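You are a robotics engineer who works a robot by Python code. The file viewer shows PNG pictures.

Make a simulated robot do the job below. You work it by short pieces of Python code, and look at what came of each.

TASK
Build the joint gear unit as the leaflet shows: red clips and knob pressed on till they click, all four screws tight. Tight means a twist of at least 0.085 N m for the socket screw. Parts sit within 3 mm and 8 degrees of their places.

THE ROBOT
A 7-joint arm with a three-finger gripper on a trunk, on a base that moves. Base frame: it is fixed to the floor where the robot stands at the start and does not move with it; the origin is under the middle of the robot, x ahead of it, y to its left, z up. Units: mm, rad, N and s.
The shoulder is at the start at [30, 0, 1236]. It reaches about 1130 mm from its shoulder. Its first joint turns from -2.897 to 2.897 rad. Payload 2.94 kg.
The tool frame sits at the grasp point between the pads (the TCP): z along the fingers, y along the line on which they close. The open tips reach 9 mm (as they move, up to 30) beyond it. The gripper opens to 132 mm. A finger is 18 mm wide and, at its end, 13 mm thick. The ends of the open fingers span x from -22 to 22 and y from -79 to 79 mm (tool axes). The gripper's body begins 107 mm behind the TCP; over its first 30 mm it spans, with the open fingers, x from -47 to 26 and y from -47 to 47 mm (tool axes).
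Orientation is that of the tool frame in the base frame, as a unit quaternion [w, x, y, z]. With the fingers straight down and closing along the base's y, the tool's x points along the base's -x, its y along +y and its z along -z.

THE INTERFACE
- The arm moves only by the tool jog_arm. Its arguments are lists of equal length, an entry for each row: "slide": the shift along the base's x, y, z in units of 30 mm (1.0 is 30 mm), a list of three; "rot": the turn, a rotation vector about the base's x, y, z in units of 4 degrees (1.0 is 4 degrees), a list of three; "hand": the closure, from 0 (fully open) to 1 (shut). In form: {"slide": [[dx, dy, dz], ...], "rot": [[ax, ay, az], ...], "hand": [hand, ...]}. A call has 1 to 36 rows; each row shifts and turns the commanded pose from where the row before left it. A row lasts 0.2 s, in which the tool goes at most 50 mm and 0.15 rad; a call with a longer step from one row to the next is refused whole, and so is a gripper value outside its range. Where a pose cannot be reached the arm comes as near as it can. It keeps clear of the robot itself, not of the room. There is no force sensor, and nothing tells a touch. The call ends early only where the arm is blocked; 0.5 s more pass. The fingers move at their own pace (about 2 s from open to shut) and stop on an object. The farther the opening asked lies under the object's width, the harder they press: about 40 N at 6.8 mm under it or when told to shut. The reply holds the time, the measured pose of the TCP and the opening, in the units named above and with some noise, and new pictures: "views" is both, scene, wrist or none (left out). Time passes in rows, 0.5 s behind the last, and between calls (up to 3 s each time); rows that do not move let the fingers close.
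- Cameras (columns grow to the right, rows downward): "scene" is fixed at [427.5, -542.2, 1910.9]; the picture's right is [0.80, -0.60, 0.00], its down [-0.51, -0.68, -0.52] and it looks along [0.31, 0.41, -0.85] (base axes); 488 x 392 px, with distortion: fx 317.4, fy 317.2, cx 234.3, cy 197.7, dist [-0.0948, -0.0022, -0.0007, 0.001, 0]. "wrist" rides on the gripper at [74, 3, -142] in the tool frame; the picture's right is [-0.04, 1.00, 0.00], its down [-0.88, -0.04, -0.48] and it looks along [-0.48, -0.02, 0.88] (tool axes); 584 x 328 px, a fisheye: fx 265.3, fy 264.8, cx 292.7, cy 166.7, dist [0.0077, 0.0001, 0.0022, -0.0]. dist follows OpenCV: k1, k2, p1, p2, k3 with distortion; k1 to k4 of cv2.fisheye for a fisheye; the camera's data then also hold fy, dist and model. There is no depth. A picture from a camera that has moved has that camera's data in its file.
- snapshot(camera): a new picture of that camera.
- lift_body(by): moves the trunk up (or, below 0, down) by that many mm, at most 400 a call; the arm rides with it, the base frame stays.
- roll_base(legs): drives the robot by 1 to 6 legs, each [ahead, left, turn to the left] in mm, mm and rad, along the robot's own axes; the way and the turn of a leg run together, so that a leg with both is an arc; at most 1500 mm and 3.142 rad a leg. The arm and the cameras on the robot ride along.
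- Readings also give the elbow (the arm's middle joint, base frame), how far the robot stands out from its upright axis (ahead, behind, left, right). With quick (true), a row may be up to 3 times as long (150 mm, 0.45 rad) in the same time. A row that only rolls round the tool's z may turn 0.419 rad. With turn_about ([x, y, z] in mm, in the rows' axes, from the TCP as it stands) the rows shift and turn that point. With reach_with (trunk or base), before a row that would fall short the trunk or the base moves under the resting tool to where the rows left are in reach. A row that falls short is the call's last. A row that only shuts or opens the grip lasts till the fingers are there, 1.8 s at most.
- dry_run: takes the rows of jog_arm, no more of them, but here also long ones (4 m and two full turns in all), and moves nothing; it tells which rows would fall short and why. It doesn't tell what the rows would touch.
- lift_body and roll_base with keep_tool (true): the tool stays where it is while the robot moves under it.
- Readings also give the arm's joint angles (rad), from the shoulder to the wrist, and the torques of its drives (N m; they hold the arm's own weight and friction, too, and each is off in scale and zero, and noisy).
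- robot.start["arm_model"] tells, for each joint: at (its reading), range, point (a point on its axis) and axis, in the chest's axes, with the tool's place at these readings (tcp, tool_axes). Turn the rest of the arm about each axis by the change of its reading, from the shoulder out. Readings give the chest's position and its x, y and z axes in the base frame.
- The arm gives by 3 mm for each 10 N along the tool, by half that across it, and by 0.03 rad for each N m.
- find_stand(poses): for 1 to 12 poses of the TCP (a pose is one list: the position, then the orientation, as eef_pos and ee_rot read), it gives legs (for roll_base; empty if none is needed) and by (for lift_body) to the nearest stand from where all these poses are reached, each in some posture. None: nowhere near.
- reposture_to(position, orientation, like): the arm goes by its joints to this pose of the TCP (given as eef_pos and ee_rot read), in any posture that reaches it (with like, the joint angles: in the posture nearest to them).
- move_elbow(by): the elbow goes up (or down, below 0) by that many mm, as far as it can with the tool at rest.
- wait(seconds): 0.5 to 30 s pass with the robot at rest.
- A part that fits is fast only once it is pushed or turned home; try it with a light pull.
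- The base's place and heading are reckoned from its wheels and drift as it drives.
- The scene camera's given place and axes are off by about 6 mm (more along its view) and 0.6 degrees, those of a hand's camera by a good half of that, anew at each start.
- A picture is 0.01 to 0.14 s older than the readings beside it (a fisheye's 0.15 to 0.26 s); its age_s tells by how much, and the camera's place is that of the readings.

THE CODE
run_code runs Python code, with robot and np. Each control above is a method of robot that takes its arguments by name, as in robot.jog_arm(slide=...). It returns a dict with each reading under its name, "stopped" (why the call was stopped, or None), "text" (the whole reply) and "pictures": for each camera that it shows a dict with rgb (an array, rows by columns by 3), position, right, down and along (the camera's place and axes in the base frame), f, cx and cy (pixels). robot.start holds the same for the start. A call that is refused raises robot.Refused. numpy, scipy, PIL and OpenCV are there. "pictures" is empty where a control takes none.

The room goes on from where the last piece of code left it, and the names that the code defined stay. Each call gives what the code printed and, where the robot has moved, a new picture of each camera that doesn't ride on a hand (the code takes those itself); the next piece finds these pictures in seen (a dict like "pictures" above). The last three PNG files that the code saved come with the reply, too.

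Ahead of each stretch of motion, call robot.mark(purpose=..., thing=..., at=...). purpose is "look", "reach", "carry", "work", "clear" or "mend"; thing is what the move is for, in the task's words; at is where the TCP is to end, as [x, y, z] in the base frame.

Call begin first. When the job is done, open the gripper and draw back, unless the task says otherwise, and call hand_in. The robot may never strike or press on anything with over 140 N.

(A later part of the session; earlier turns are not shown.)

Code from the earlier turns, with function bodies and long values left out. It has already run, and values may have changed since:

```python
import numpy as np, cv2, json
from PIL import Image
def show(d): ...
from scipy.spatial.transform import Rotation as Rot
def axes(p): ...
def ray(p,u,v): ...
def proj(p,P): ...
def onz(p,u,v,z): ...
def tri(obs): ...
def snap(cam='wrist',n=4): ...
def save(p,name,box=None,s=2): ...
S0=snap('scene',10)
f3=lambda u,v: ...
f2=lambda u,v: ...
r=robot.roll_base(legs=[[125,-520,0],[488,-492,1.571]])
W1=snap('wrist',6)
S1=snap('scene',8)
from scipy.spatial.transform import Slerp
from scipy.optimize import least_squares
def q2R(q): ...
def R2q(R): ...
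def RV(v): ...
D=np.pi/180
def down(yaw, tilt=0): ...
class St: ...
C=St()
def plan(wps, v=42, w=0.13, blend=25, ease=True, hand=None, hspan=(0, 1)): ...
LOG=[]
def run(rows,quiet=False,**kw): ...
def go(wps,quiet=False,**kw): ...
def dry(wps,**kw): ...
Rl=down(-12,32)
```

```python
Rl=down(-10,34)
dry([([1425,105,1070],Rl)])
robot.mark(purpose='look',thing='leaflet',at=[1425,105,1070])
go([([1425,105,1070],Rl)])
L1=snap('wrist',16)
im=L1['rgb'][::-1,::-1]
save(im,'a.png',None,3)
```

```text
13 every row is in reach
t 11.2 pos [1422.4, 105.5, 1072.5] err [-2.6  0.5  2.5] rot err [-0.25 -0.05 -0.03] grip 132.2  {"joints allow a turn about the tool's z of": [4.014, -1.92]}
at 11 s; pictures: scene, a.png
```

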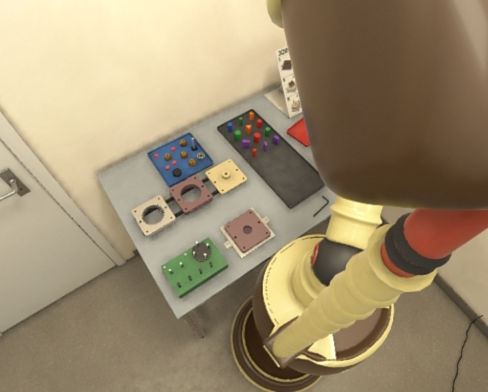

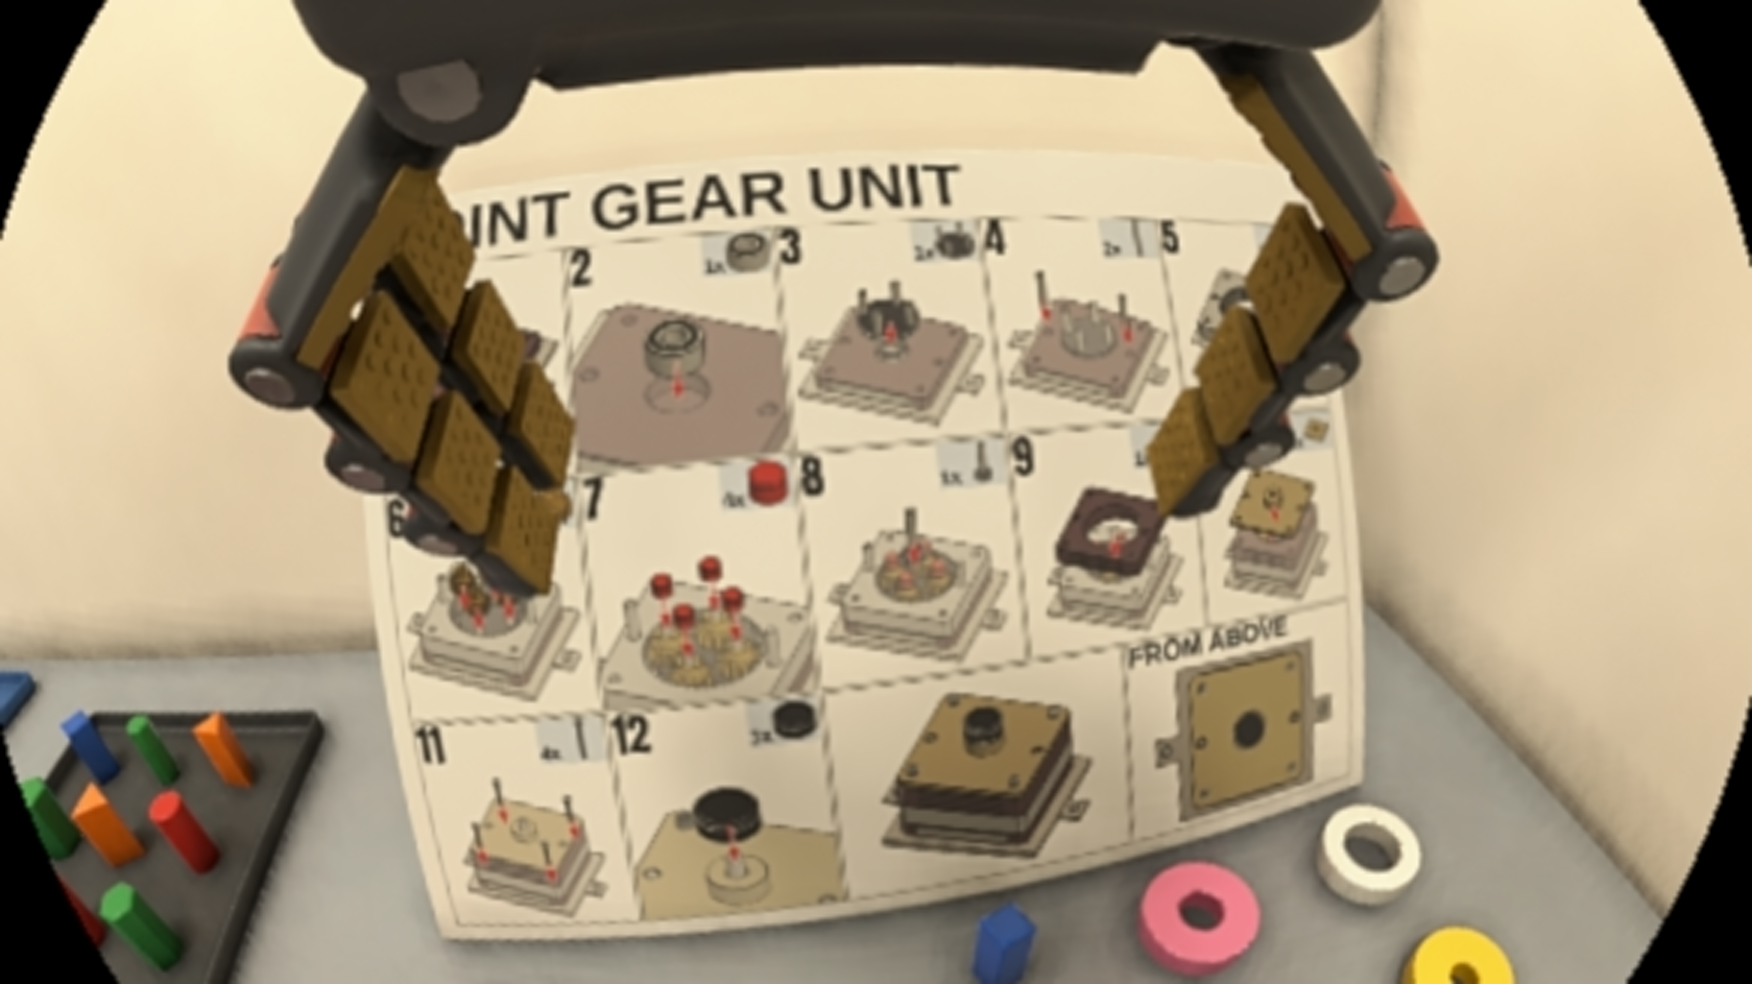

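```python
def sharp(im,a=1.2,s=1.0):
    im=im.astype(np.float32); return im+a*(im-cv2.GaussianBlur(im,(0,0),s))
L1=snap('wrist',24); im=sharp(L1['rgb'][::-1,::-1])
save(im,'a.png',(185,65,460,165),6)
save(im,'b.png',(120,135,460,240),5)
save(im,'c.png',(130,200,460,318),5)
```

```text
at 11 s; pictures: a.png, b.png, c.png
```

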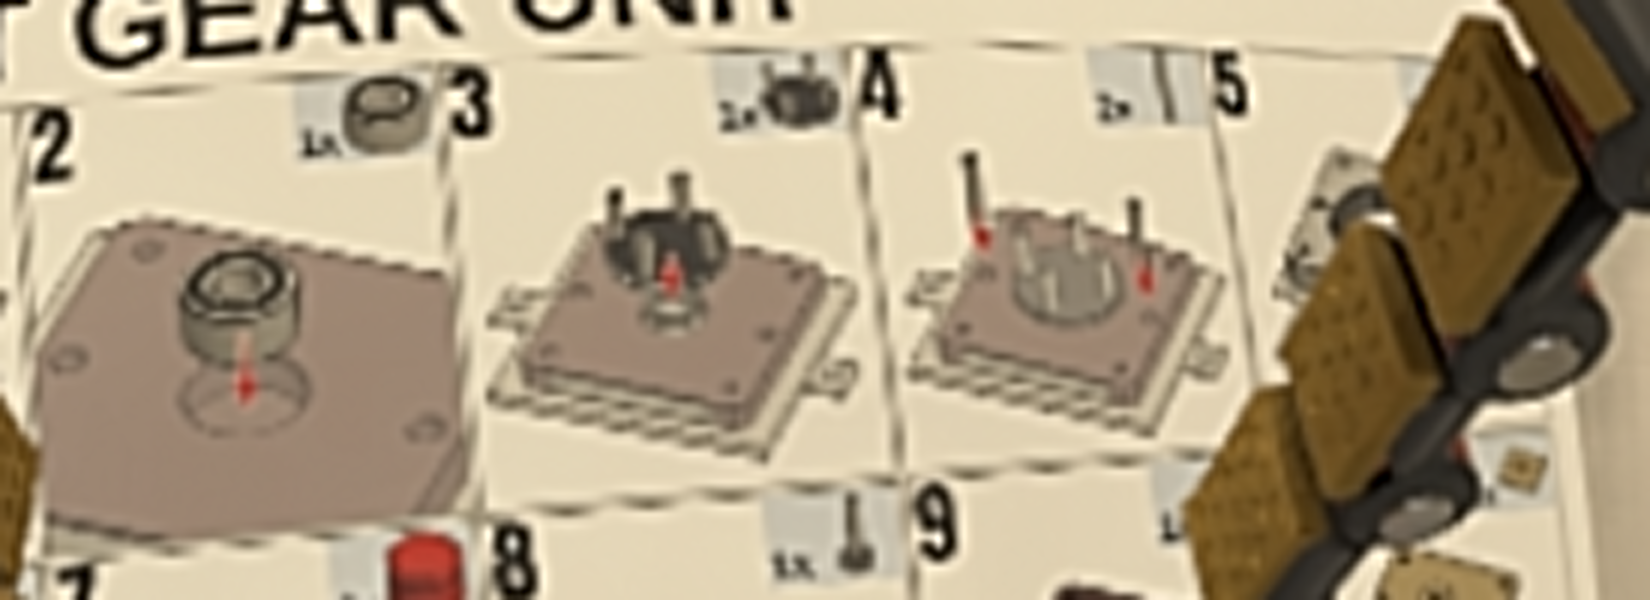

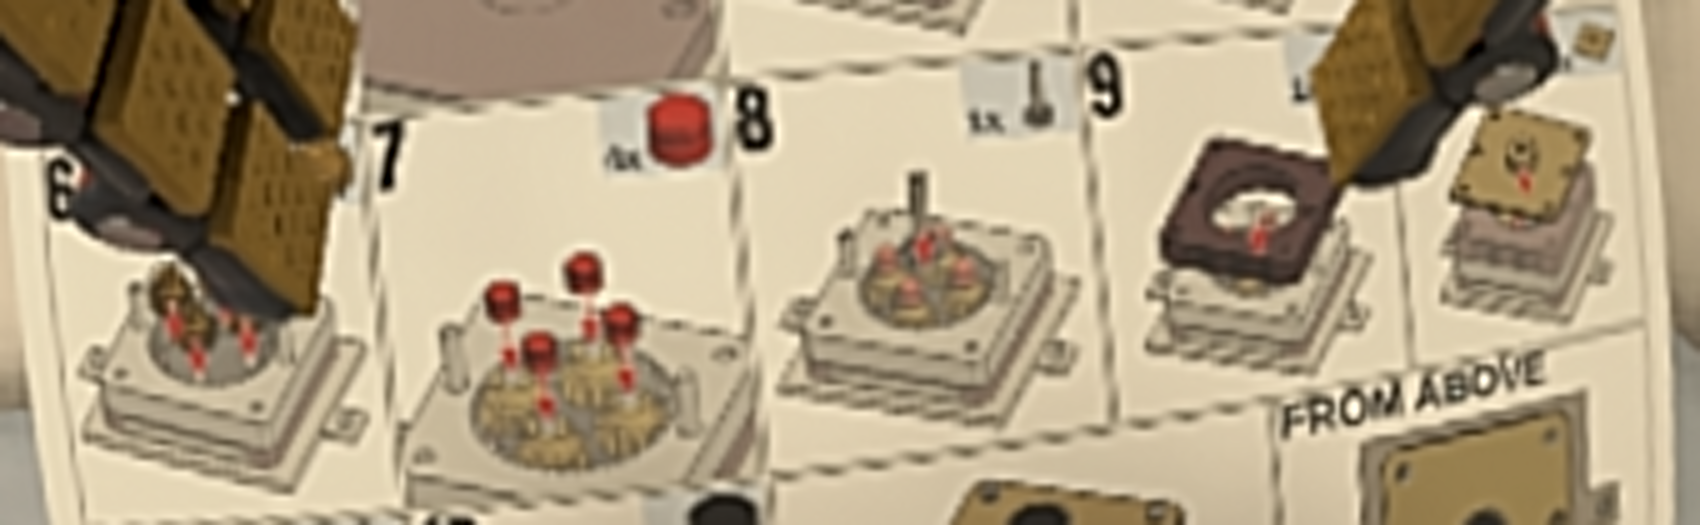

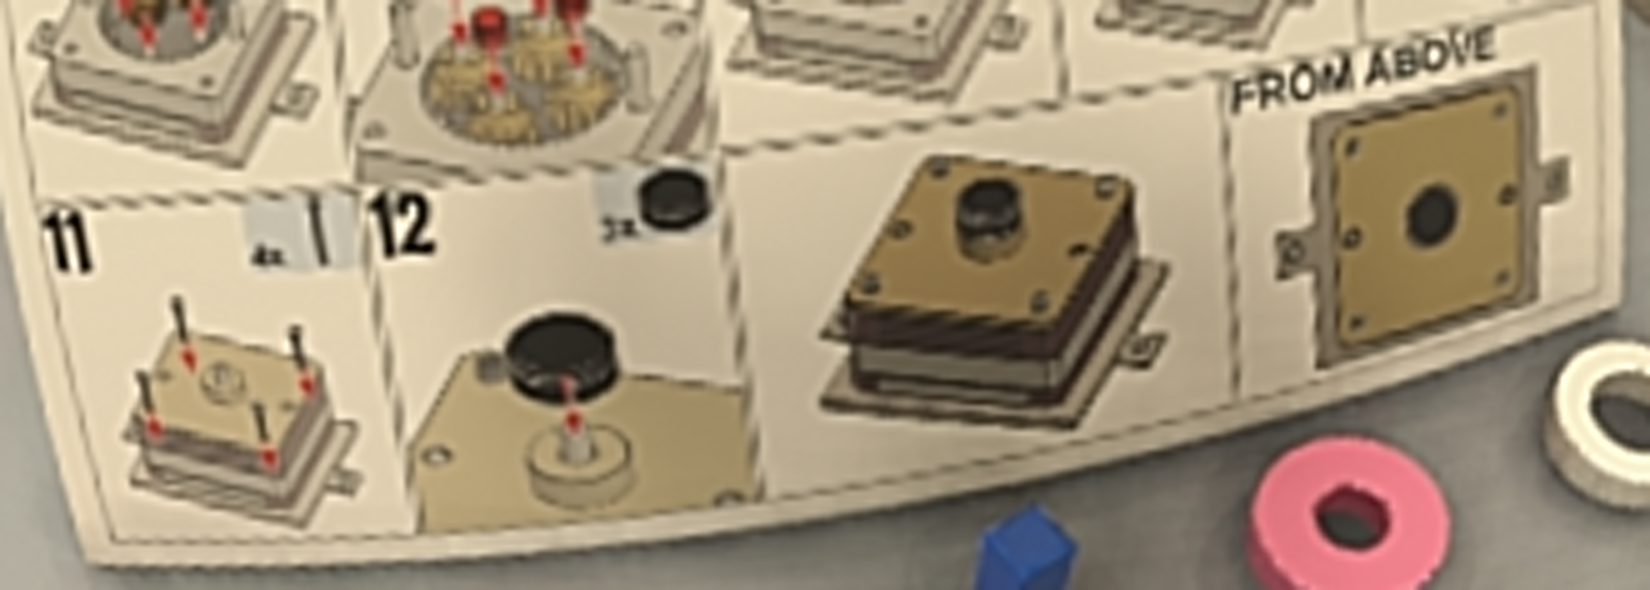

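```python
VIEWS={'W1':W1,'L1':L1}
robot.mark(purpose='reach',thing='bearing',at=[812,195,890])
go([([1250,60,1110],down(-5,18)),([835,165,1040],down(0))],blend=120)
V=snap('wrist',12); VIEWS['T1']=V
save(V,'a.png',None,3)
print(C.last['text'])
```

```text
t 15.9 pos [833.9, 165.5, 1043.1] err [-1.1  0.5  3.1] rot err [-0.16  0.   -0.24] grip 132.2  {"joints allow a turn about the tool's z of": [3.142, -2.793]}
clock: 15.9
eef_pos: [833.9, 165.5, 1043.1]
ee_rot: [-0.001, -0.706, 0.709, -0.001]
grip_width: 132.2
joint angles: [0.11, 0.534, 0.372, 1.319, 0.0, 0.911, -0.122]
joint torques: [-0.47, -33.48, -21.3, -12.23, 0.06, 0.03, 0.01]
elbow: [787.4, -190.2, 1532.7]
joints allow a turn about the tool's z of: [3.142, -2.793]
trunk travel left (down, up): [-300.0, 240.0]
robot x, y, heading: [747.7, -534.7, 1.552]
stands out: [756.0, 277.0, 275.0, 270.0]
chest position: [749.3, -528.1, 1236.1]
chest axes: [[0.0149, 0.9999, -0.0058], [-0.9999, 0.0149, -0.0002], [-0.0001, 0.0058, 1.0]]
at 16 s; pictures: scene, a.png
```

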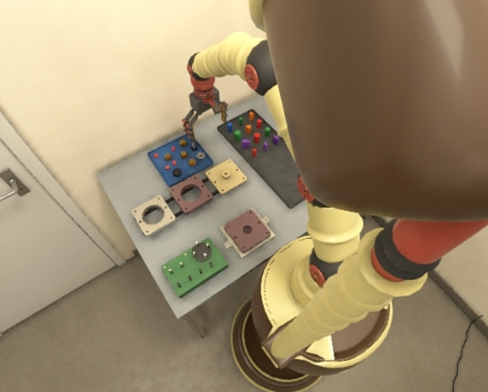

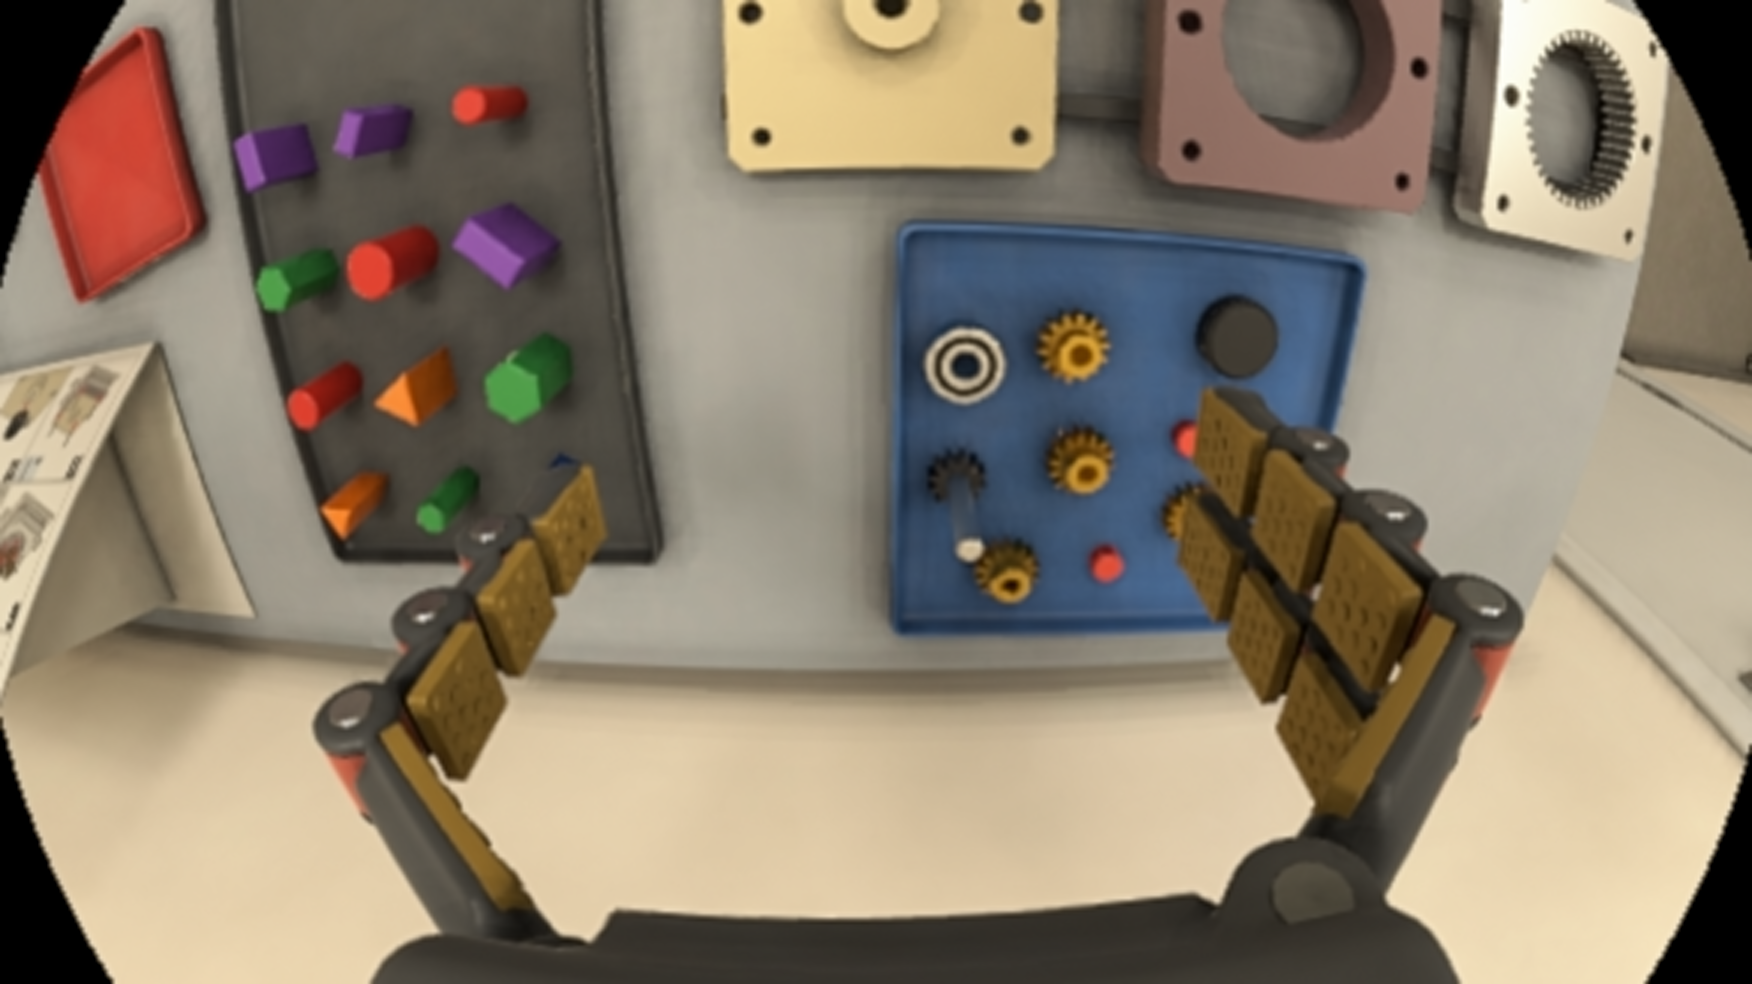

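```python
T1=VIEWS['T1']
for n,a,b in [('cover h1',(750,12),(756,337)),('cover h2',(761,136),(756,376)),('bearing',(965,366),(803,443)),('red peg',(471,106),(653,374)),('red peg2',(371,277),(591,425)),('red3',(308,409),(539,468)),('clip',(1107,566),(836,496)),('sun top',(969,548),(806,510)),('tray c',(897,631),(759,522)),('mat c',(657,556),(677,509)),('mat c2',(342,556),(516,511)),('leaf bl',(157,344),(407,421)),('leaf back',(253,615),(438,531)),('ring h',(1511,95),(1009,336)),('ring h2',(1646,144),(1063,334))]:
    X,e=tri([(T1,*f3(*a)),(W1,*f2(*b))]); print(n,X.round(1),np.round(e,1))
save(sharp(T1['rgb']),'a.png',(290,85,440,215),9)
save(sharp(W1['rgb']),'b.png',(350,0,584,270),5)
```

```text
cover h1 [876.1  51.4 876.4] [0.4 0.2]
cover h2 [873.3  98.5 877. ] [2.5 1.4]
bearing [799.8 198.3 873. ] [0.5 0.2]
red peg [981.   71.8 900. ] [0.4 0.2]
red peg2 [1042.6  130.7  898. ] [0.9 0.5]
red3 [1100.5  186.1  897.4] [0.2 0.1]
clip [728.9 303.9 868.2] [0.5 0.3]
sun top [803.9 251.3 930.1] [0.3 0.1]
tray c [832.7 336.3 868.6] [0.6 0.3]
mat c [945.2 284.1 876.4] [0.8 0.5]
mat c2 [1142.3  285.   867.4] [0.3 0.2]
leaf bl [1250.1  146.5  858.4] [0.3 0.3]
leaf back [1257.9  335.6  858.2] [0.3 0.3]
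ring h [550.6  63.1 888.5] [1.7 1. ]
ring h2 [440.7  67.5 886.4] [1.9 1.2]
at 16 s; pictures: a.png, b.png
```

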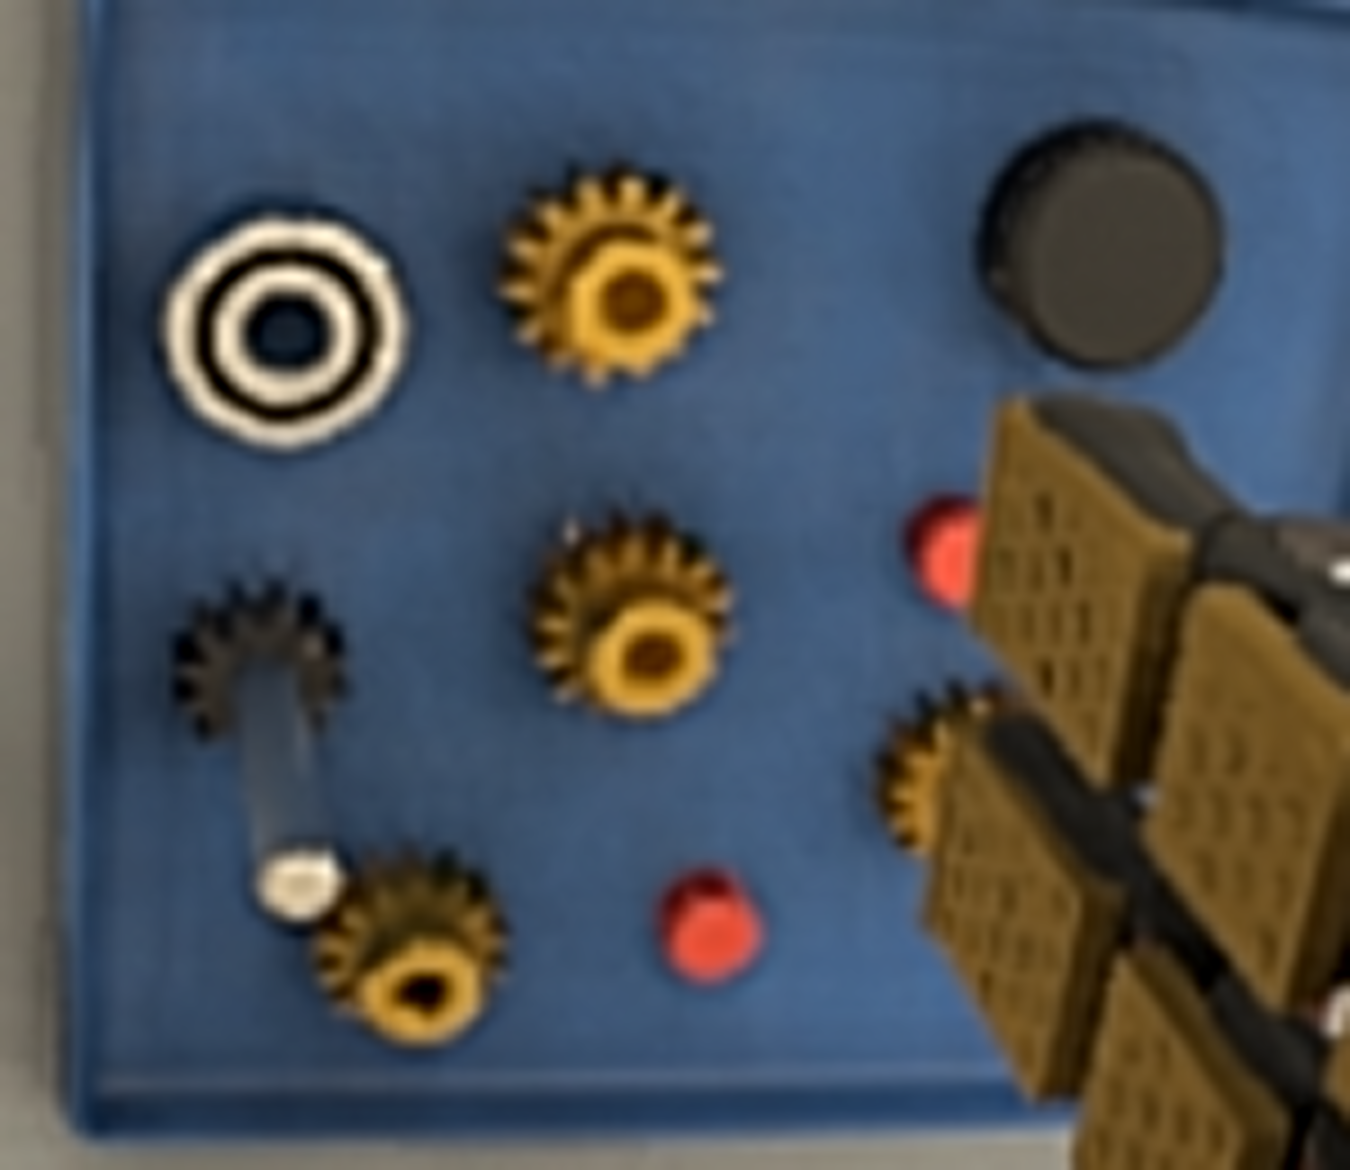

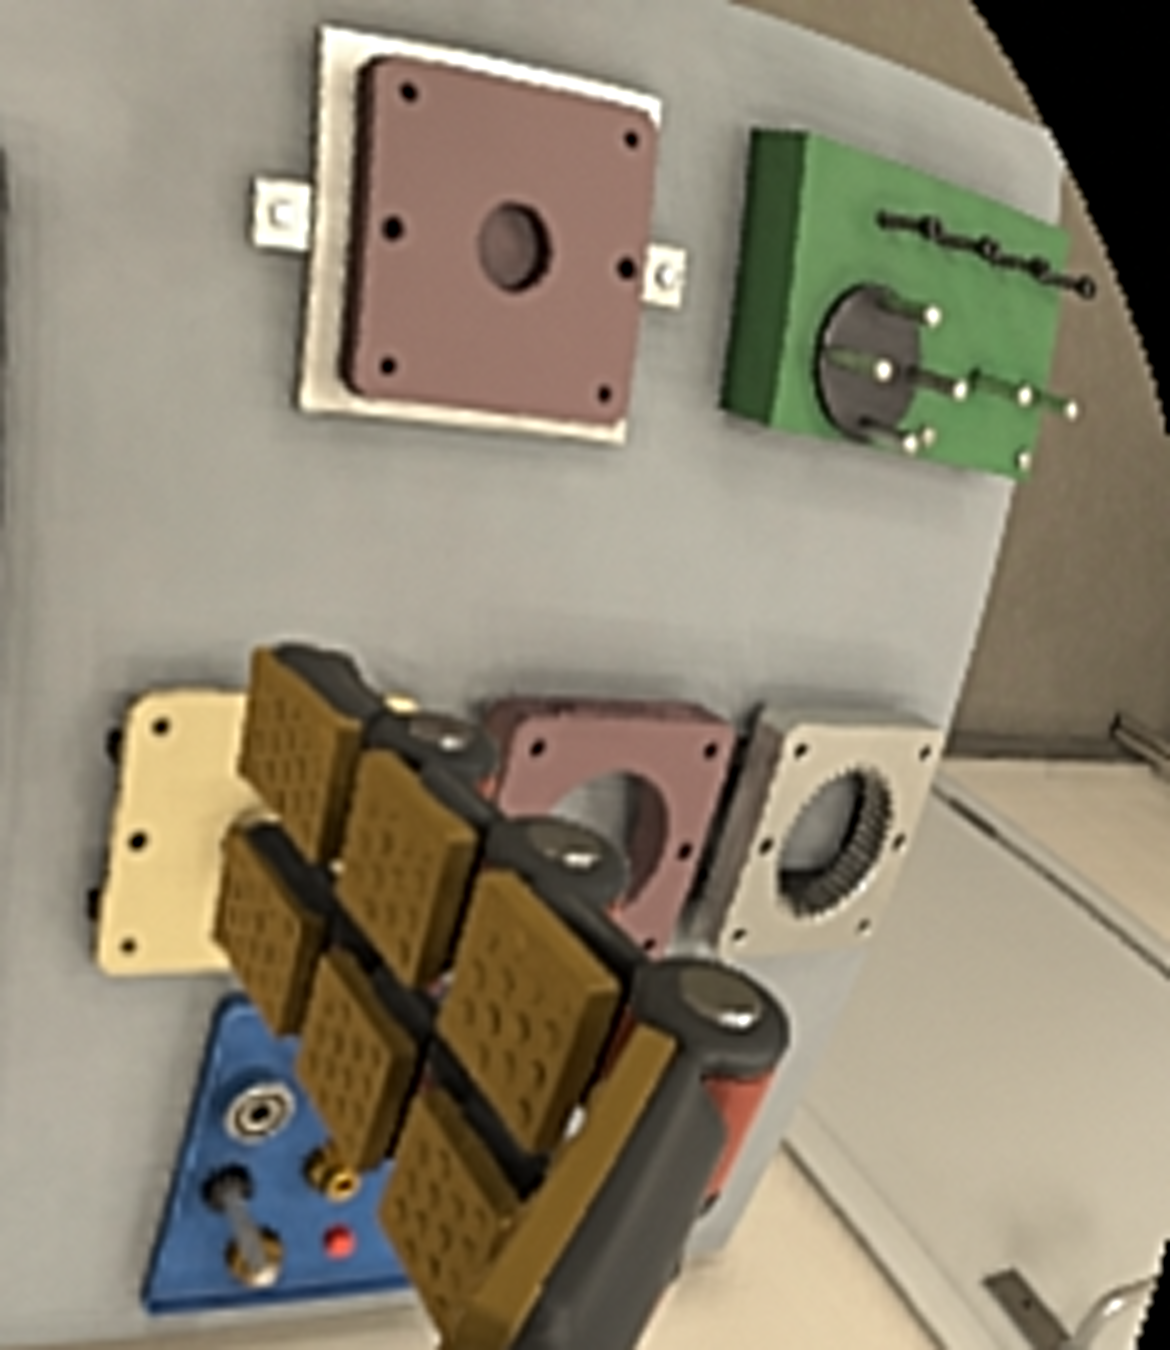

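```python
robot.mark(purpose='reach',thing='bearing',at=[800,198,890])
go([([800,196,975],down(90))],hand=0.66)
V=snap('wrist',12); VIEWS['T2']=V
save(V,'a.png',None,3)
print(C.last['text'])
```

```text
t 19.2 pos [796.8, 196.1, 977.6] err [-3.2  0.1  2.6] rot err [-0.11 -0.23  0.  ] grip 44.4  {"joints allow a turn about the tool's z of": [4.538, -1.222]}
clock: 19.2
eef_pos: [796.8, 196.1, 977.6]
ee_rot: [0.001, 1.0, 0.0, 0.002]
grip_width: 44.4
joint angles: [0.054, 0.668, 0.382, 1.223, -0.003, 0.864, -1.637]
joint torques: [-0.36, -35.7, -21.65, -11.92, 0.08, 0.19, -0.02]
elbow: [770.9, -151.2, 1486.7]
joints allow a turn about the tool's z of: [4.538, -1.222]
trunk travel left (down, up): [-300.0, 240.0]
robot x, y, heading: [747.8, -534.7, 1.552]
stands out: [785.0, 277.0, 275.0, 270.0]
chest position: [748.8, -527.7, 1236.1]
chest axes: [[0.015, 0.9999, -0.0061], [-0.9999, 0.015, -0.0006], [-0.0005, 0.0061, 1.0]]
at 19 s; pictures: scene, a.png
```

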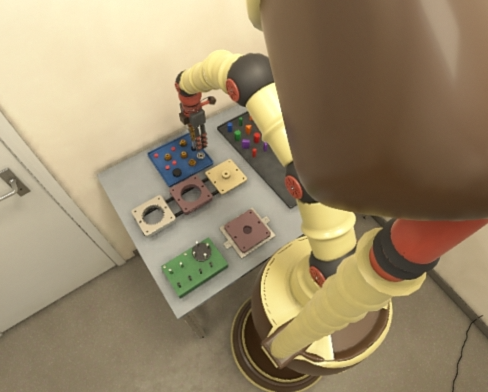

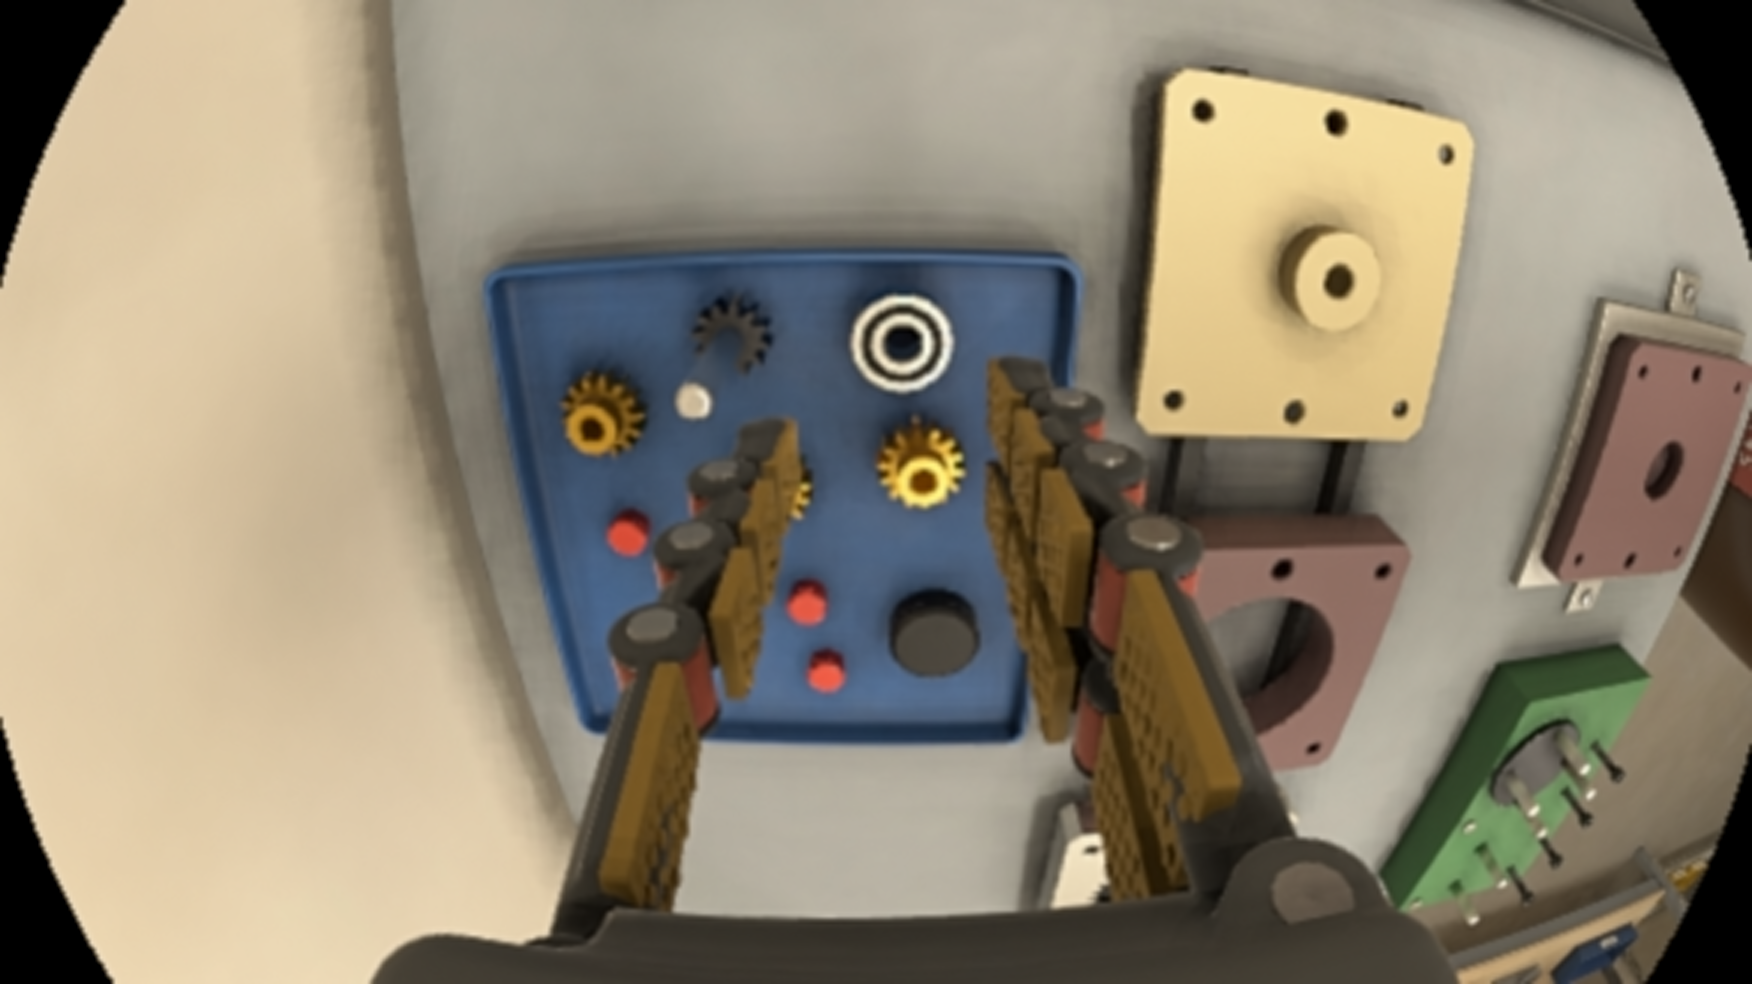

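```python
from scipy.ndimage import map_coordinates, gaussian_filter1d
HE=np.zeros(6)  # camera-frame correction: shift (mm), rotvec (rad)
def fix(p,he=None,dv=None):
    he=HE if he is None else he
    A=axes(p).T; U,_,Vt=np.linalg.svd(A); A=U@Vt
    q=dict(p); q['position']=p['position']+A@he[:3]; B=A@RV(he[3:6])
    if dv is not None: q['position']=q['position']+dv[:3]; B=RV(dv[3:])@B
    q['right'],q['down'],q['along']=B.T; return q
def rays(p,uv):
    uv=np.atleast_2d(uv); x=(uv[:,0]-p['cx'])/p['f']; y=(uv[:,1]-p['cy'])/p['fy']
    rd=np.maximum(np.hypot(x,y),1e-9); k=p['dist']; th=rd.copy()
    for _ in range(6): th=rd/(1+k[0]*th**2+k[1]*th**4+k[2]*th**6+k[3]*th**8)
    return np.stack([np.sin(th)*x/rd,np.sin(th)*y/rd,np.cos(th)],1)@axes(p)
def onzs(p,uv,z):
    d=rays(p,uv); return p['position']+d*((z-p['position'][2])/d[:,2])[:,None]
def samp(p,uv,order=3):
    im=p['rgb']
    return np.stack([map_coordinates(im[:,:,c],[uv[:,1],uv[:,0]],order=order,mode='nearest') for c in range(3)],1)
def edges(p,c,r,sign=0,w=2.5,n=48,arc=None,ch=None,minc=3):
    # sign>0: brighter outside; w: search half width in px; arc: list of (a0,a1) degrees
    c=np.array(c,float); a=np.linspace(0,360,n,endpoint=False) if arc is None else np.concatenate([np.arange(a0,a1,360/n) for a0,a1 in arc])
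    a=a*D; e=np.stack([np.cos(a),np.sin(a),0*a],1)
    u0=proj(p,c+r*e); tg=proj(p,c+r*e+0.05*np.stack([-e[:,1],e[:,0],0*a],1))-u0
    nn=np.stack([tg[:,1],-tg[:,0]],1); nn/=np.linalg.norm(nn,axis=1)[:,None]
    nn*=np.sign((nn*(proj(p,c+(r+.1)*e)-u0)).sum(1))[:,None]
    return edge1d(p,u0,nn,sign,w,ch,minc)
def edge1d(p,u0,nn,sign=0,w=2.5,ch=None,minc=3):
    s=np.arange(-w-.5,w+.51,.1); uv=u0[:,None]+s[None,:,None]*nn[:,None]
    I=samp(p,uv.reshape(-1,2)).reshape(len(u0),len(s),3)
    G=gaussian_filter1d(I,3,axis=1,order=1,mode='nearest')*10
    if ch is not None: g=G@np.array(ch,float); g=g*sign if sign else np.abs(g)
    else: g=np.linalg.norm(G,axis=2)/1.73 if sign==0 else G.mean(2)*sign
    g=g[:,5:-5]; s=s[5:-5]; k=g.argmax(1); ok=(k>0)&(k<len(s)-1)&(g.max(1)>minc)
    out=u0+s[k][:,None]*nn
    ok&=(out[:,0]>1)&(out[:,0]<582)&(out[:,1]>1)&(out[:,1]<326)
    return out[ok]
def cres(p,E,c,r):
    X=onzs(p,E,c[2]); d=X[:,:2]-np.array(c[:2]); rr=np.linalg.norm(d,axis=1)
    Y=X.copy(); Y[:,:2]=np.array(c[:2])+d*(r/rr)[:,None]
    T=Y.copy(); T[:,0]-=d[:,1]/rr*.05; T[:,1]+=d[:,0]/rr*.05
    u=proj(p,Y); t=proj(p,T)-u; t/=np.linalg.norm(t,axis=1)[:,None]
    return (E-u)[:,0]*t[:,1]-(E-u)[:,1]*t[:,0]
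def circ(p,c,r,sign=0,w=2.5,fixr=False,it=3,ret=False,**kw):
    c=np.array(c,float)
    for i in range(it):
        E=edges(p,c,r,sign,w if i==0 else min(w,1.5),**kw)
        if fixr:
            s=least_squares(lambda x:cres(p,E,[x[0],x[1],c[2]],r),c[:2],loss='soft_l1',f_scale=.2); c[:2]=s.x
        else:
            s=least_squares(lambda x:cres(p,E,[x[0],x[1],c[2]],x[2]),[c[0],c[1],r],loss='soft_l1',f_scale=.2); c[:2]=s.x[:2]; r=s.x[2]
    if ret: return c,r,E,float(np.sqrt(np.mean(s.fun**2)))
    return c,r,round(float(np.sqrt(np.mean(s.fun**2))),2),len(E)
def ortho(p,c,half=40,res=0.1,name=None,circles=(),grid=10,sh=0.8,gain=1,marks=()):
    n=int(2*half/res); xs=c[0]-half+(np.arange(n)+.5)*res; ys=c[1]+half-(np.arange(n)+.5)*res
    X,Y=np.meshgrid(xs,ys); uv=proj(p,np.stack([X.ravel(),Y.ravel(),np.full(X.size,c[2])],1)).astype(np.float32)
    im=cv2.remap(sharp(p['rgb'],sh),uv[:,0].reshape(n,n),uv[:,1].reshape(n,n),cv2.INTER_CUBIC)
    im=np.ascontiguousarray(np.clip(255*(np.clip(im,0,255)/255)**(1/gain),0,255).astype(np.uint8))
    px=lambda x,y:(int(round((x-c[0]+half)/res)),int(round((c[1]+half-y)/res)))
    if grid:
        for x in np.arange(np.ceil((c[0]-half)/grid)*grid,c[0]+half,grid):
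            u=px(x,0)[0]; cv2.line(im,(u,0),(u,8),(0,255,255)); cv2.putText(im,'%d'%x,(u-14,22),0,.4,(0,255,255))
        for y in np.arange(np.ceil((c[1]-half)/grid)*grid,c[1]+half,grid):
            v=px(0,y)[1]; cv2.line(im,(0,v),(8,v),(0,255,255)); cv2.putText(im,'%d'%y,(10,v+4),0,.4,(0,255,255))
    for x,y,r in circles: cv2.circle(im,px(x,y),int(round(r/res)),(0,255,0),1,cv2.LINE_AA)
    for x,y in marks: cv2.drawMarker(im,px(x,y),(255,0,255),0,10,1)
    if name: Image.fromarray(im).save(name)
    return im
OBS=[] # (view,feature,edge px)
FE={}
def addobs(vn,fn,uv=None,z=None,r=None,sign=0,w=2.0,pr=True,**kw):
    p=fix(VIEWS[vn])
    if fn in FE: z=FE[fn][2] if z is None else z; r=FE[fn][3] if r is None else r
    c=onz(p,*uv,z) if uv is not None else np.array(FE[fn][:3])
    c,r2,E,e=circ(p,c,r,sign,w,ret=True,**kw)
    if fn not in FE: FE[fn]=np.r_[c,r2]
    global OBS
    OBS=[o for o in OBS if (o[0],o[1])!=(vn,fn)]+[(vn,fn,E)]
    if pr: print(vn,fn,c.round(1),round(r2,2),round(e,2),len(E))
f5b=lambda u,v:(350+(u+.5)/5-.5,(v+.5)/5-.5)
for vn,fn,uv,z,r in [
 ('T2','cvA',f3(1203,110),877,3),('T2','cvD1',f3(1336,123),877,3.6),('T2','cvB',f3(1446,154),877,3),('T2','cvC',f3(1173,400),877,3),('T2','cvD2',f3(1294,411),877,3.6),('T2','cvE',f3(1400,409),877,3),('T2','cvHub',f3(1338,281),890,5),
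 ('T1','cvA',f3(761,136),877,3),('T1','cvD1',f3(750,12),877,3.6),('T1','cvC',f3(1020,135),877,3),('T1','cvD2',f3(1031,12),877,3.6),
 ('W1','cvA',f5b(127,945),877,3),('W1','cvD1',f5b(137,840),877,3.6),('W1','cvB',f5b(160,726),877,3),
 ('T2','spD1',f3(1283,569),895,3.6),('T2','spB',f3(1382,570),895,3),('T2','spE',f3(1313,748),895,3),
 ('T1','spD1',f3(1189,21),895,3.6),('T1','spA',f3(1191,150),895,3),('T1','spC',f3(1402,181),895,3),('T1','spD2',f3(1419,68),895,3.6),
 ('W1','spB',f5b(538,748),895,3),('W1','spE',f5b(710,750),895,3),('W1','spD2',f5b(685,850),895,3.6),
 ('T1','rgD1',f3(1511,95),888,3.6),('T1','rgA',f3(1503,203),888,3),('T1','rgD2',f3(1646,144),888,3.6),
 ('W1','rgD1',f5b(767,846),888,3.6),('W1','rgA',f5b(739,934),888,3),('W1','rgD2',f5b(898,841),888,3.6),
 ('W1','bD1',f5b(393,228),885,3.6),('W1','bD2',f5b(627,268),885,3.6),('W1','bA',f5b(387,366),885,3),('W1','bB',f5b(408,92),885,3),('W1','bC',f5b(604,394),885,3),('W1','bE',f5b(631,138),885,3),
 ('T2','bD1',f3(1696,374),885,3.6),('T2','bD2',f3(1630,560),885,3.6),('T2','bA',f3(1643,372),885,3),('T2','bC',f3(1578,560),885,3),('T2','bE',f3(1678,552),885,3)]:
    try: addobs(vn,fn,uv,z,r,sign=1,w=1.5)
    except Exception as e: print(vn,fn,'fail',e)
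for vn,uv in [('T2',f3(902,343)),('T1',f3(965,366)),('W1',f2(803,443))]:
    addobs(vn,'brg',uv,873,16,sign=-1)
for vn,uv in [('T2',f3(693,401)),('T1',f3(969,548))]: addobs(vn,'sunTop',uv,930,5,sign=-1,w=1.5)
```

```text
T2 cvA [873.   92.7 877. ] 3.51 0.12 48
T2 cvD1 [874.1  43.9 877. ] 4.31 0.11 48
T2 cvB [869.4  -4.4 877. ] 3.53 0.06 48
T2 cvC [776.   96.2 877. ] 3.42 0.08 48
T2 cvD2 [771.1  47.8 877. ] 4.35 0.11 48
T2 cvE [ 7.724e+02 -7.000e-01  8.770e+02] 3.46 0.15 48
T2 cvHub [822.6  45.5 890. ] 5.73 0.13 48
T1 cvA [875.6 100.3 877. ] 3.29 0.11 48
T1 cvD1 [876.5  51.6 877. ] 4.31 0.06 37
T1 cvC [778.3 104.1 877. ] 3.26 0.08 48
T1 cvD2 [773.2  55.7 877. ] 4.46 0.09 35
W1 cvA [876.4  98.7 877. ] 2.77 0.07 48
W1 cvD1 [877.5  49.6 877. ] 3.17 0.09 48
W1 cvB [872.7   1.1 877. ] 2.92 0.04 48
T2 spD1 [715.9  49.9 895. ] 4.24 0.11 48
T2 spB [711.2   1.4 895. ] 3.25 0.15 48
T2 spE [614.2   5.  895. ] 3.04 0.09 48
T1 spD1 [717.6  57.8 895. ] 4.52 0.12 48
T1 spA [716.5 106.7 895. ] 3.61 0.15 48
T1 spC [619.  110.4 895. ] 3.46 0.08 48
T1 spD2 [614.   61.9 895. ] 4.28 0.07 48
W1 spB [712.1   7.7 895. ] 3.09 0.11 48
W1 spE [613.9  12.  895. ] 3.29 0.07 48
W1 spD2 [612.6  61.6 895. ] 3.86 0.05 48
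T1 rgD1 [553.4  63.7 888. ] 4.58 0.1 48
T1 rgA [552.6 113.3 888. ] 3.56 0.15 48
T1 rgD2 [448.1  67.8 888. ] 4.24 0.14 48
W1 rgD1 [550.9  66.6 888. ] 3.96 0.08 48
W1 rgA [549.5 115.6 888. ] 3.32 0.13 48
W1 rgD2 [444.9  70.7 888. ] 4.37 0.09 48
W1 bD1 [ 798.5 -186.9  885. ] 3.87 0.1 48
W1 bD2 [ 694.7 -182.6  885. ] 3.74 0.07 47
W1 bA [ 797.5 -138.2  885. ] 2.52 0.07 48
W1 bB [ 793.4 -235.4  885. ] 2.79 0.1 48
W1 bC [ 699.8 -133.9  885. ] 2.71 0.06 48
W1 bE [ 695.9 -231.5  885. ] 2.65 0.07 48
T2 bD1 [ 796.9 -188.6  885. ] 3.78 0.12 48
T2 bD2 [ 694.4 -185.   885. ] 4.1 0.11 48
T2 bA [ 795.6 -140.   885. ] 2.81 0.11 48
T2 bC [ 699.1 -136.9  885. ] 2.87 0.1 48
T2 bE [ 695.6 -233.   885. ] 3.19 0.13 48
T2 brg [796.3 188.1 873. ] 16.19 0.17 48
T1 brg [800.4 198.4 873. ] 16.32 0.18 48
W1 brg [799.4 197.2 873. ] 14.59 0.65 45
T2 sunTop [801.1 243.7 930. ] 4.64 0.25 48
T1 sunTop [803.9 252.2 930. ] 4.81 0.19 48
at 19 s; pictures: none, as the robot has not moved
```

```python
OBS=[o for o in OBS if (o[0],o[1])!=('W1','brg')]
fl=lambda u,v:(583-f3(u,v)[0],327-f3(u,v)[1])
addobs('T1','peg3',f3(308,409),897.5,8,sign=0,w=1.5); addobs('L1','peg3',fl(166,808),sign=0,w=1.5)
addobs('L1','pink',fl(1201,911),868,8,sign=1); addobs('W1','pink',f2(189,387),sign=1,w=1.5)
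addobs('L1','white',fl(1370,849),868,11,sign=1); addobs('W1','white',f2(144,385),sign=1,w=1.5)
def bundle(sp=0.3,sr=0.05,pr=True,views=None,planes=()):
    global HE,DV
    obs=[o for o in OBS if views is None or o[0] in views]
    cnt={}
    for o in obs: cnt[o[1]]=cnt.get(o[1],0)+1
    obs=[o for o in obs if cnt[o[1]]>1]
    vs=sorted({o[0] for o in obs}); fs=sorted({o[1] for o in obs})
    # reduce each observation to the pixel of its circle's centre
    red=[]
    for vn,fn,E in obs:
        p=fix(VIEWS[vn]); z=FE[fn][2]; X=onzs(p,E,z); c0=X[:,:2].mean(0)
        s=least_squares(lambda x:cres(p,E,[x[0],x[1],z],x[2]),[c0[0],c0[1],FE[fn][3]],loss='soft_l1',f_scale=.2)
        red.append((vs.index(vn),fs.index(fn),proj(p,[s.x[0],s.x[1],z])[0]))
    vi=np.array([o[0] for o in red]); fi=np.array([o[1] for o in red]); U=np.array([o[2] for o in red])
    def res(x):
        he=x[:6]; dv=x[6:6+6*len(vs)].reshape(-1,6); F=x[6+6*len(vs):].reshape(-1,3); out=np.zeros((len(red),2))
        for i,vn in enumerate(vs):
            m=vi==i; out[m]=(proj(fix(VIEWS[vn],np.r_[he[:3],he[3:]*D],np.r_[dv[i,:3],dv[i,3:]*D]),F[fi[m]])-U[m])/.15
        pl=[]
        for g in planes:
            zz=F[[fs.index(f) for f in g if f in fs],2]; pl+=list((zz-zz.mean())/.15)
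        return np.r_[out.ravel(),he[:3]/4,he[3:]/.5,(dv[:,:3]/sp).ravel(),(dv[:,3:]/sr).ravel(),pl]
    x0=np.r_[HE[:3],HE[3:]/D,np.zeros(6*len(vs)),np.array([FE[f][:3] for f in fs]).ravel()]
    s=least_squares(res,x0,loss='soft_l1',f_scale=2); x=s.x
    HE=np.r_[x[:3],x[3:6]*D]; dv=x[6:6+6*len(vs)].reshape(-1,6); DV={v:np.r_[dv[i,:3],dv[i,3:]*D] for i,v in enumerate(vs)}
    F=x[6+6*len(vs):].reshape(-1,3)
    for i,f in enumerate(fs): FE[f][:3]=F[i]
    sd=np.sqrt(np.diag(np.linalg.inv(s.jac.T@s.jac)))
    e=s.fun[:2*len(red)].reshape(-1,2)*.15
    print('HE',x[:6].round(2),'sd',sd[:6].round(2),'rms px',np.sqrt((e**2).mean()).round(3))
    if pr:
        for i,v in enumerate(vs): print(v,dv[i].round(2),np.sqrt((e[vi==i]**2).mean()).round(2))
        for i,f in enumerate(fs): print(f,F[i].round(2),sd[6+6*len(vs)+3*i+2].round(2),np.abs(e[fi==i]).max().round(2))
np.set_printoptions(suppress=True,linewidth=150)
PL=[['cvA','cvB','cvC','cvD1','cvD2','cvE'],['spA','spB','spC','spD1','spD2','spE'],['bA','bB','bC','bD1','bD2','bE'],['rgA','rgB','rgC','rgD1','rgD2','rgE']]
bundle(planes=PL)
```

```text
T1 peg3 [1105.2  185.9  897.5] 9.97 0.47 46
L1 peg3 [1084.5  194.9  897.5] 10.15 0.14 48
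L1 pink [1550.9   97.2  868. ] 9.61 0.17 48
W1 pink [1552.7   92.6  868. ] 8.93 0.07 48
L1 white [1643.5   93.5  868. ] 14.57 0.1 48
W1 white [1642.9   89.1  868. ] 13.65 0.08 48
HE [-2.57 -4.13 -5.36 -0.08 -0.16 -0.13] sd [0.63 1.05 1.84 0.08 0.1  0.12] rms px 0.053
L1 [ 0.12 -0.06  0.05 -0.    0.   -0.06] 0.04
T1 [-0.19 -0.13 -0.01 -0.01  0.05  0.03] 0.05
T2 [ 0.04  0.04  0.2  -0.04 -0.   -0.09] 0.05
W1 [ 0.03  0.14 -0.25  0.01 -0.08  0.14] 0.06
bA [ 799.69 -143.81  882.31] 2.21 0.07
bC [ 701.39 -140.14  882.4 ] 2.21 0.08
bD1 [ 801.   -193.05  882.34] 2.21 0.09
bD2 [ 696.53 -189.2   882.37] 2.21 0.04
bE [ 697.77 -238.33  882.32] 2.22 0.06
brg [803.35 191.24 878.98] 2.17 0.15
cvA [878.98  94.41 876.37] 2.07 0.04
cvB [875.33  -3.76 876.36] 2.09 0.13
cvC [780.64  98.05 876.38] 2.08 0.03
cvD1 [880.02  45.09 876.37] 2.08 0.09
cvD2 [775.61  49.06 876.38] 2.08 0.05
peg3 [1101.86  177.9   907.36] 2.29 0.06
pink [1544.4    82.38  883.6 ] 3.25 0.09
rgA [556.44 106.66 891.23] 2.26 0.15
rgD1 [557.61  57.45 891.28] 2.26 0.12
rgD2 [452.98  61.32 891.24] 2.26 0.04
spB [714.83   1.94 894.57] 2.12 0.08
spD1 [719.53  51.11 894.59] 2.12 0.08
spD2 [615.03  55.23 894.6 ] 2.13 0.05
spE [616.5    5.6  894.59] 2.12 0.0
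sunTop [806.31 247.35 930.6 ] 2.18 0.02
white [1629.7    77.74  886.09] 4.32 0.04
at 19 s; pictures: none, as the robot has not moved
```

```python
pairs=[(robot.start['pictures']['wrist'],robot.start),(VIEWS['L1'],LOG[0][2]),(VIEWS['T1'],LOG[1][2]),(VIEWS['T2'],LOG[2][2])]
ts=[];rs=[]
for p,r_ in pairs:
    R=q2R(r_['ee_rot']); ts.append(R.T@(p['position']-r_['eef_pos'])); rs.append(Rot.from_matrix(R.T@axes(p).T)); print(ts[-1].round(2),rs[-1].as_rotvec().round(4))
TC=np.mean(ts,0); RC=Rot.concatenate(rs).mean().as_matrix(); print(TC,RC.T)
def tool(p):
    A=axes(p).T; U,_,Vt=np.linalg.svd(A); R=(U@Vt)@RC.T; return p['position']-R@TC,R
def intool(p):
    q=dict(p); q['position']=TC.copy(); q['right'],q['down'],q['along']=RC.T; return fix(q)
print(intool(VIEWS['T2'])['position'])
ps=np.array([robot.snapshot(camera='wrist')['pictures']['wrist']['position'] for _ in range(8)]); print(ps.std(0))
save(sharp(VIEWS['T2']['rgb']),'a.png',(220,105,390,255),8)
```

```text
[  74.78    3.28 -140.14] [-0.3827 -0.4006  1.5762]
[  74.15    2.34 -141.84] [-0.3877 -0.4001  1.5792]
[  73.62    3.29 -141.69] [-0.3822 -0.4016  1.5767]
[  75.17    3.98 -141.69] [-0.3825 -0.401   1.5774]
[  74.42863669    3.22299291 -141.34281601] [[-0.04317553  0.9990675   0.0000888 ]
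 [-0.87790333 -0.03789689 -0.47733591]
 [-0.47688743 -0.02068718  0.8787209 ]]
[  80.72074811    0.92361906 -144.08491857]
[0. 0. 0.]
at 19 s; pictures: a.png
```

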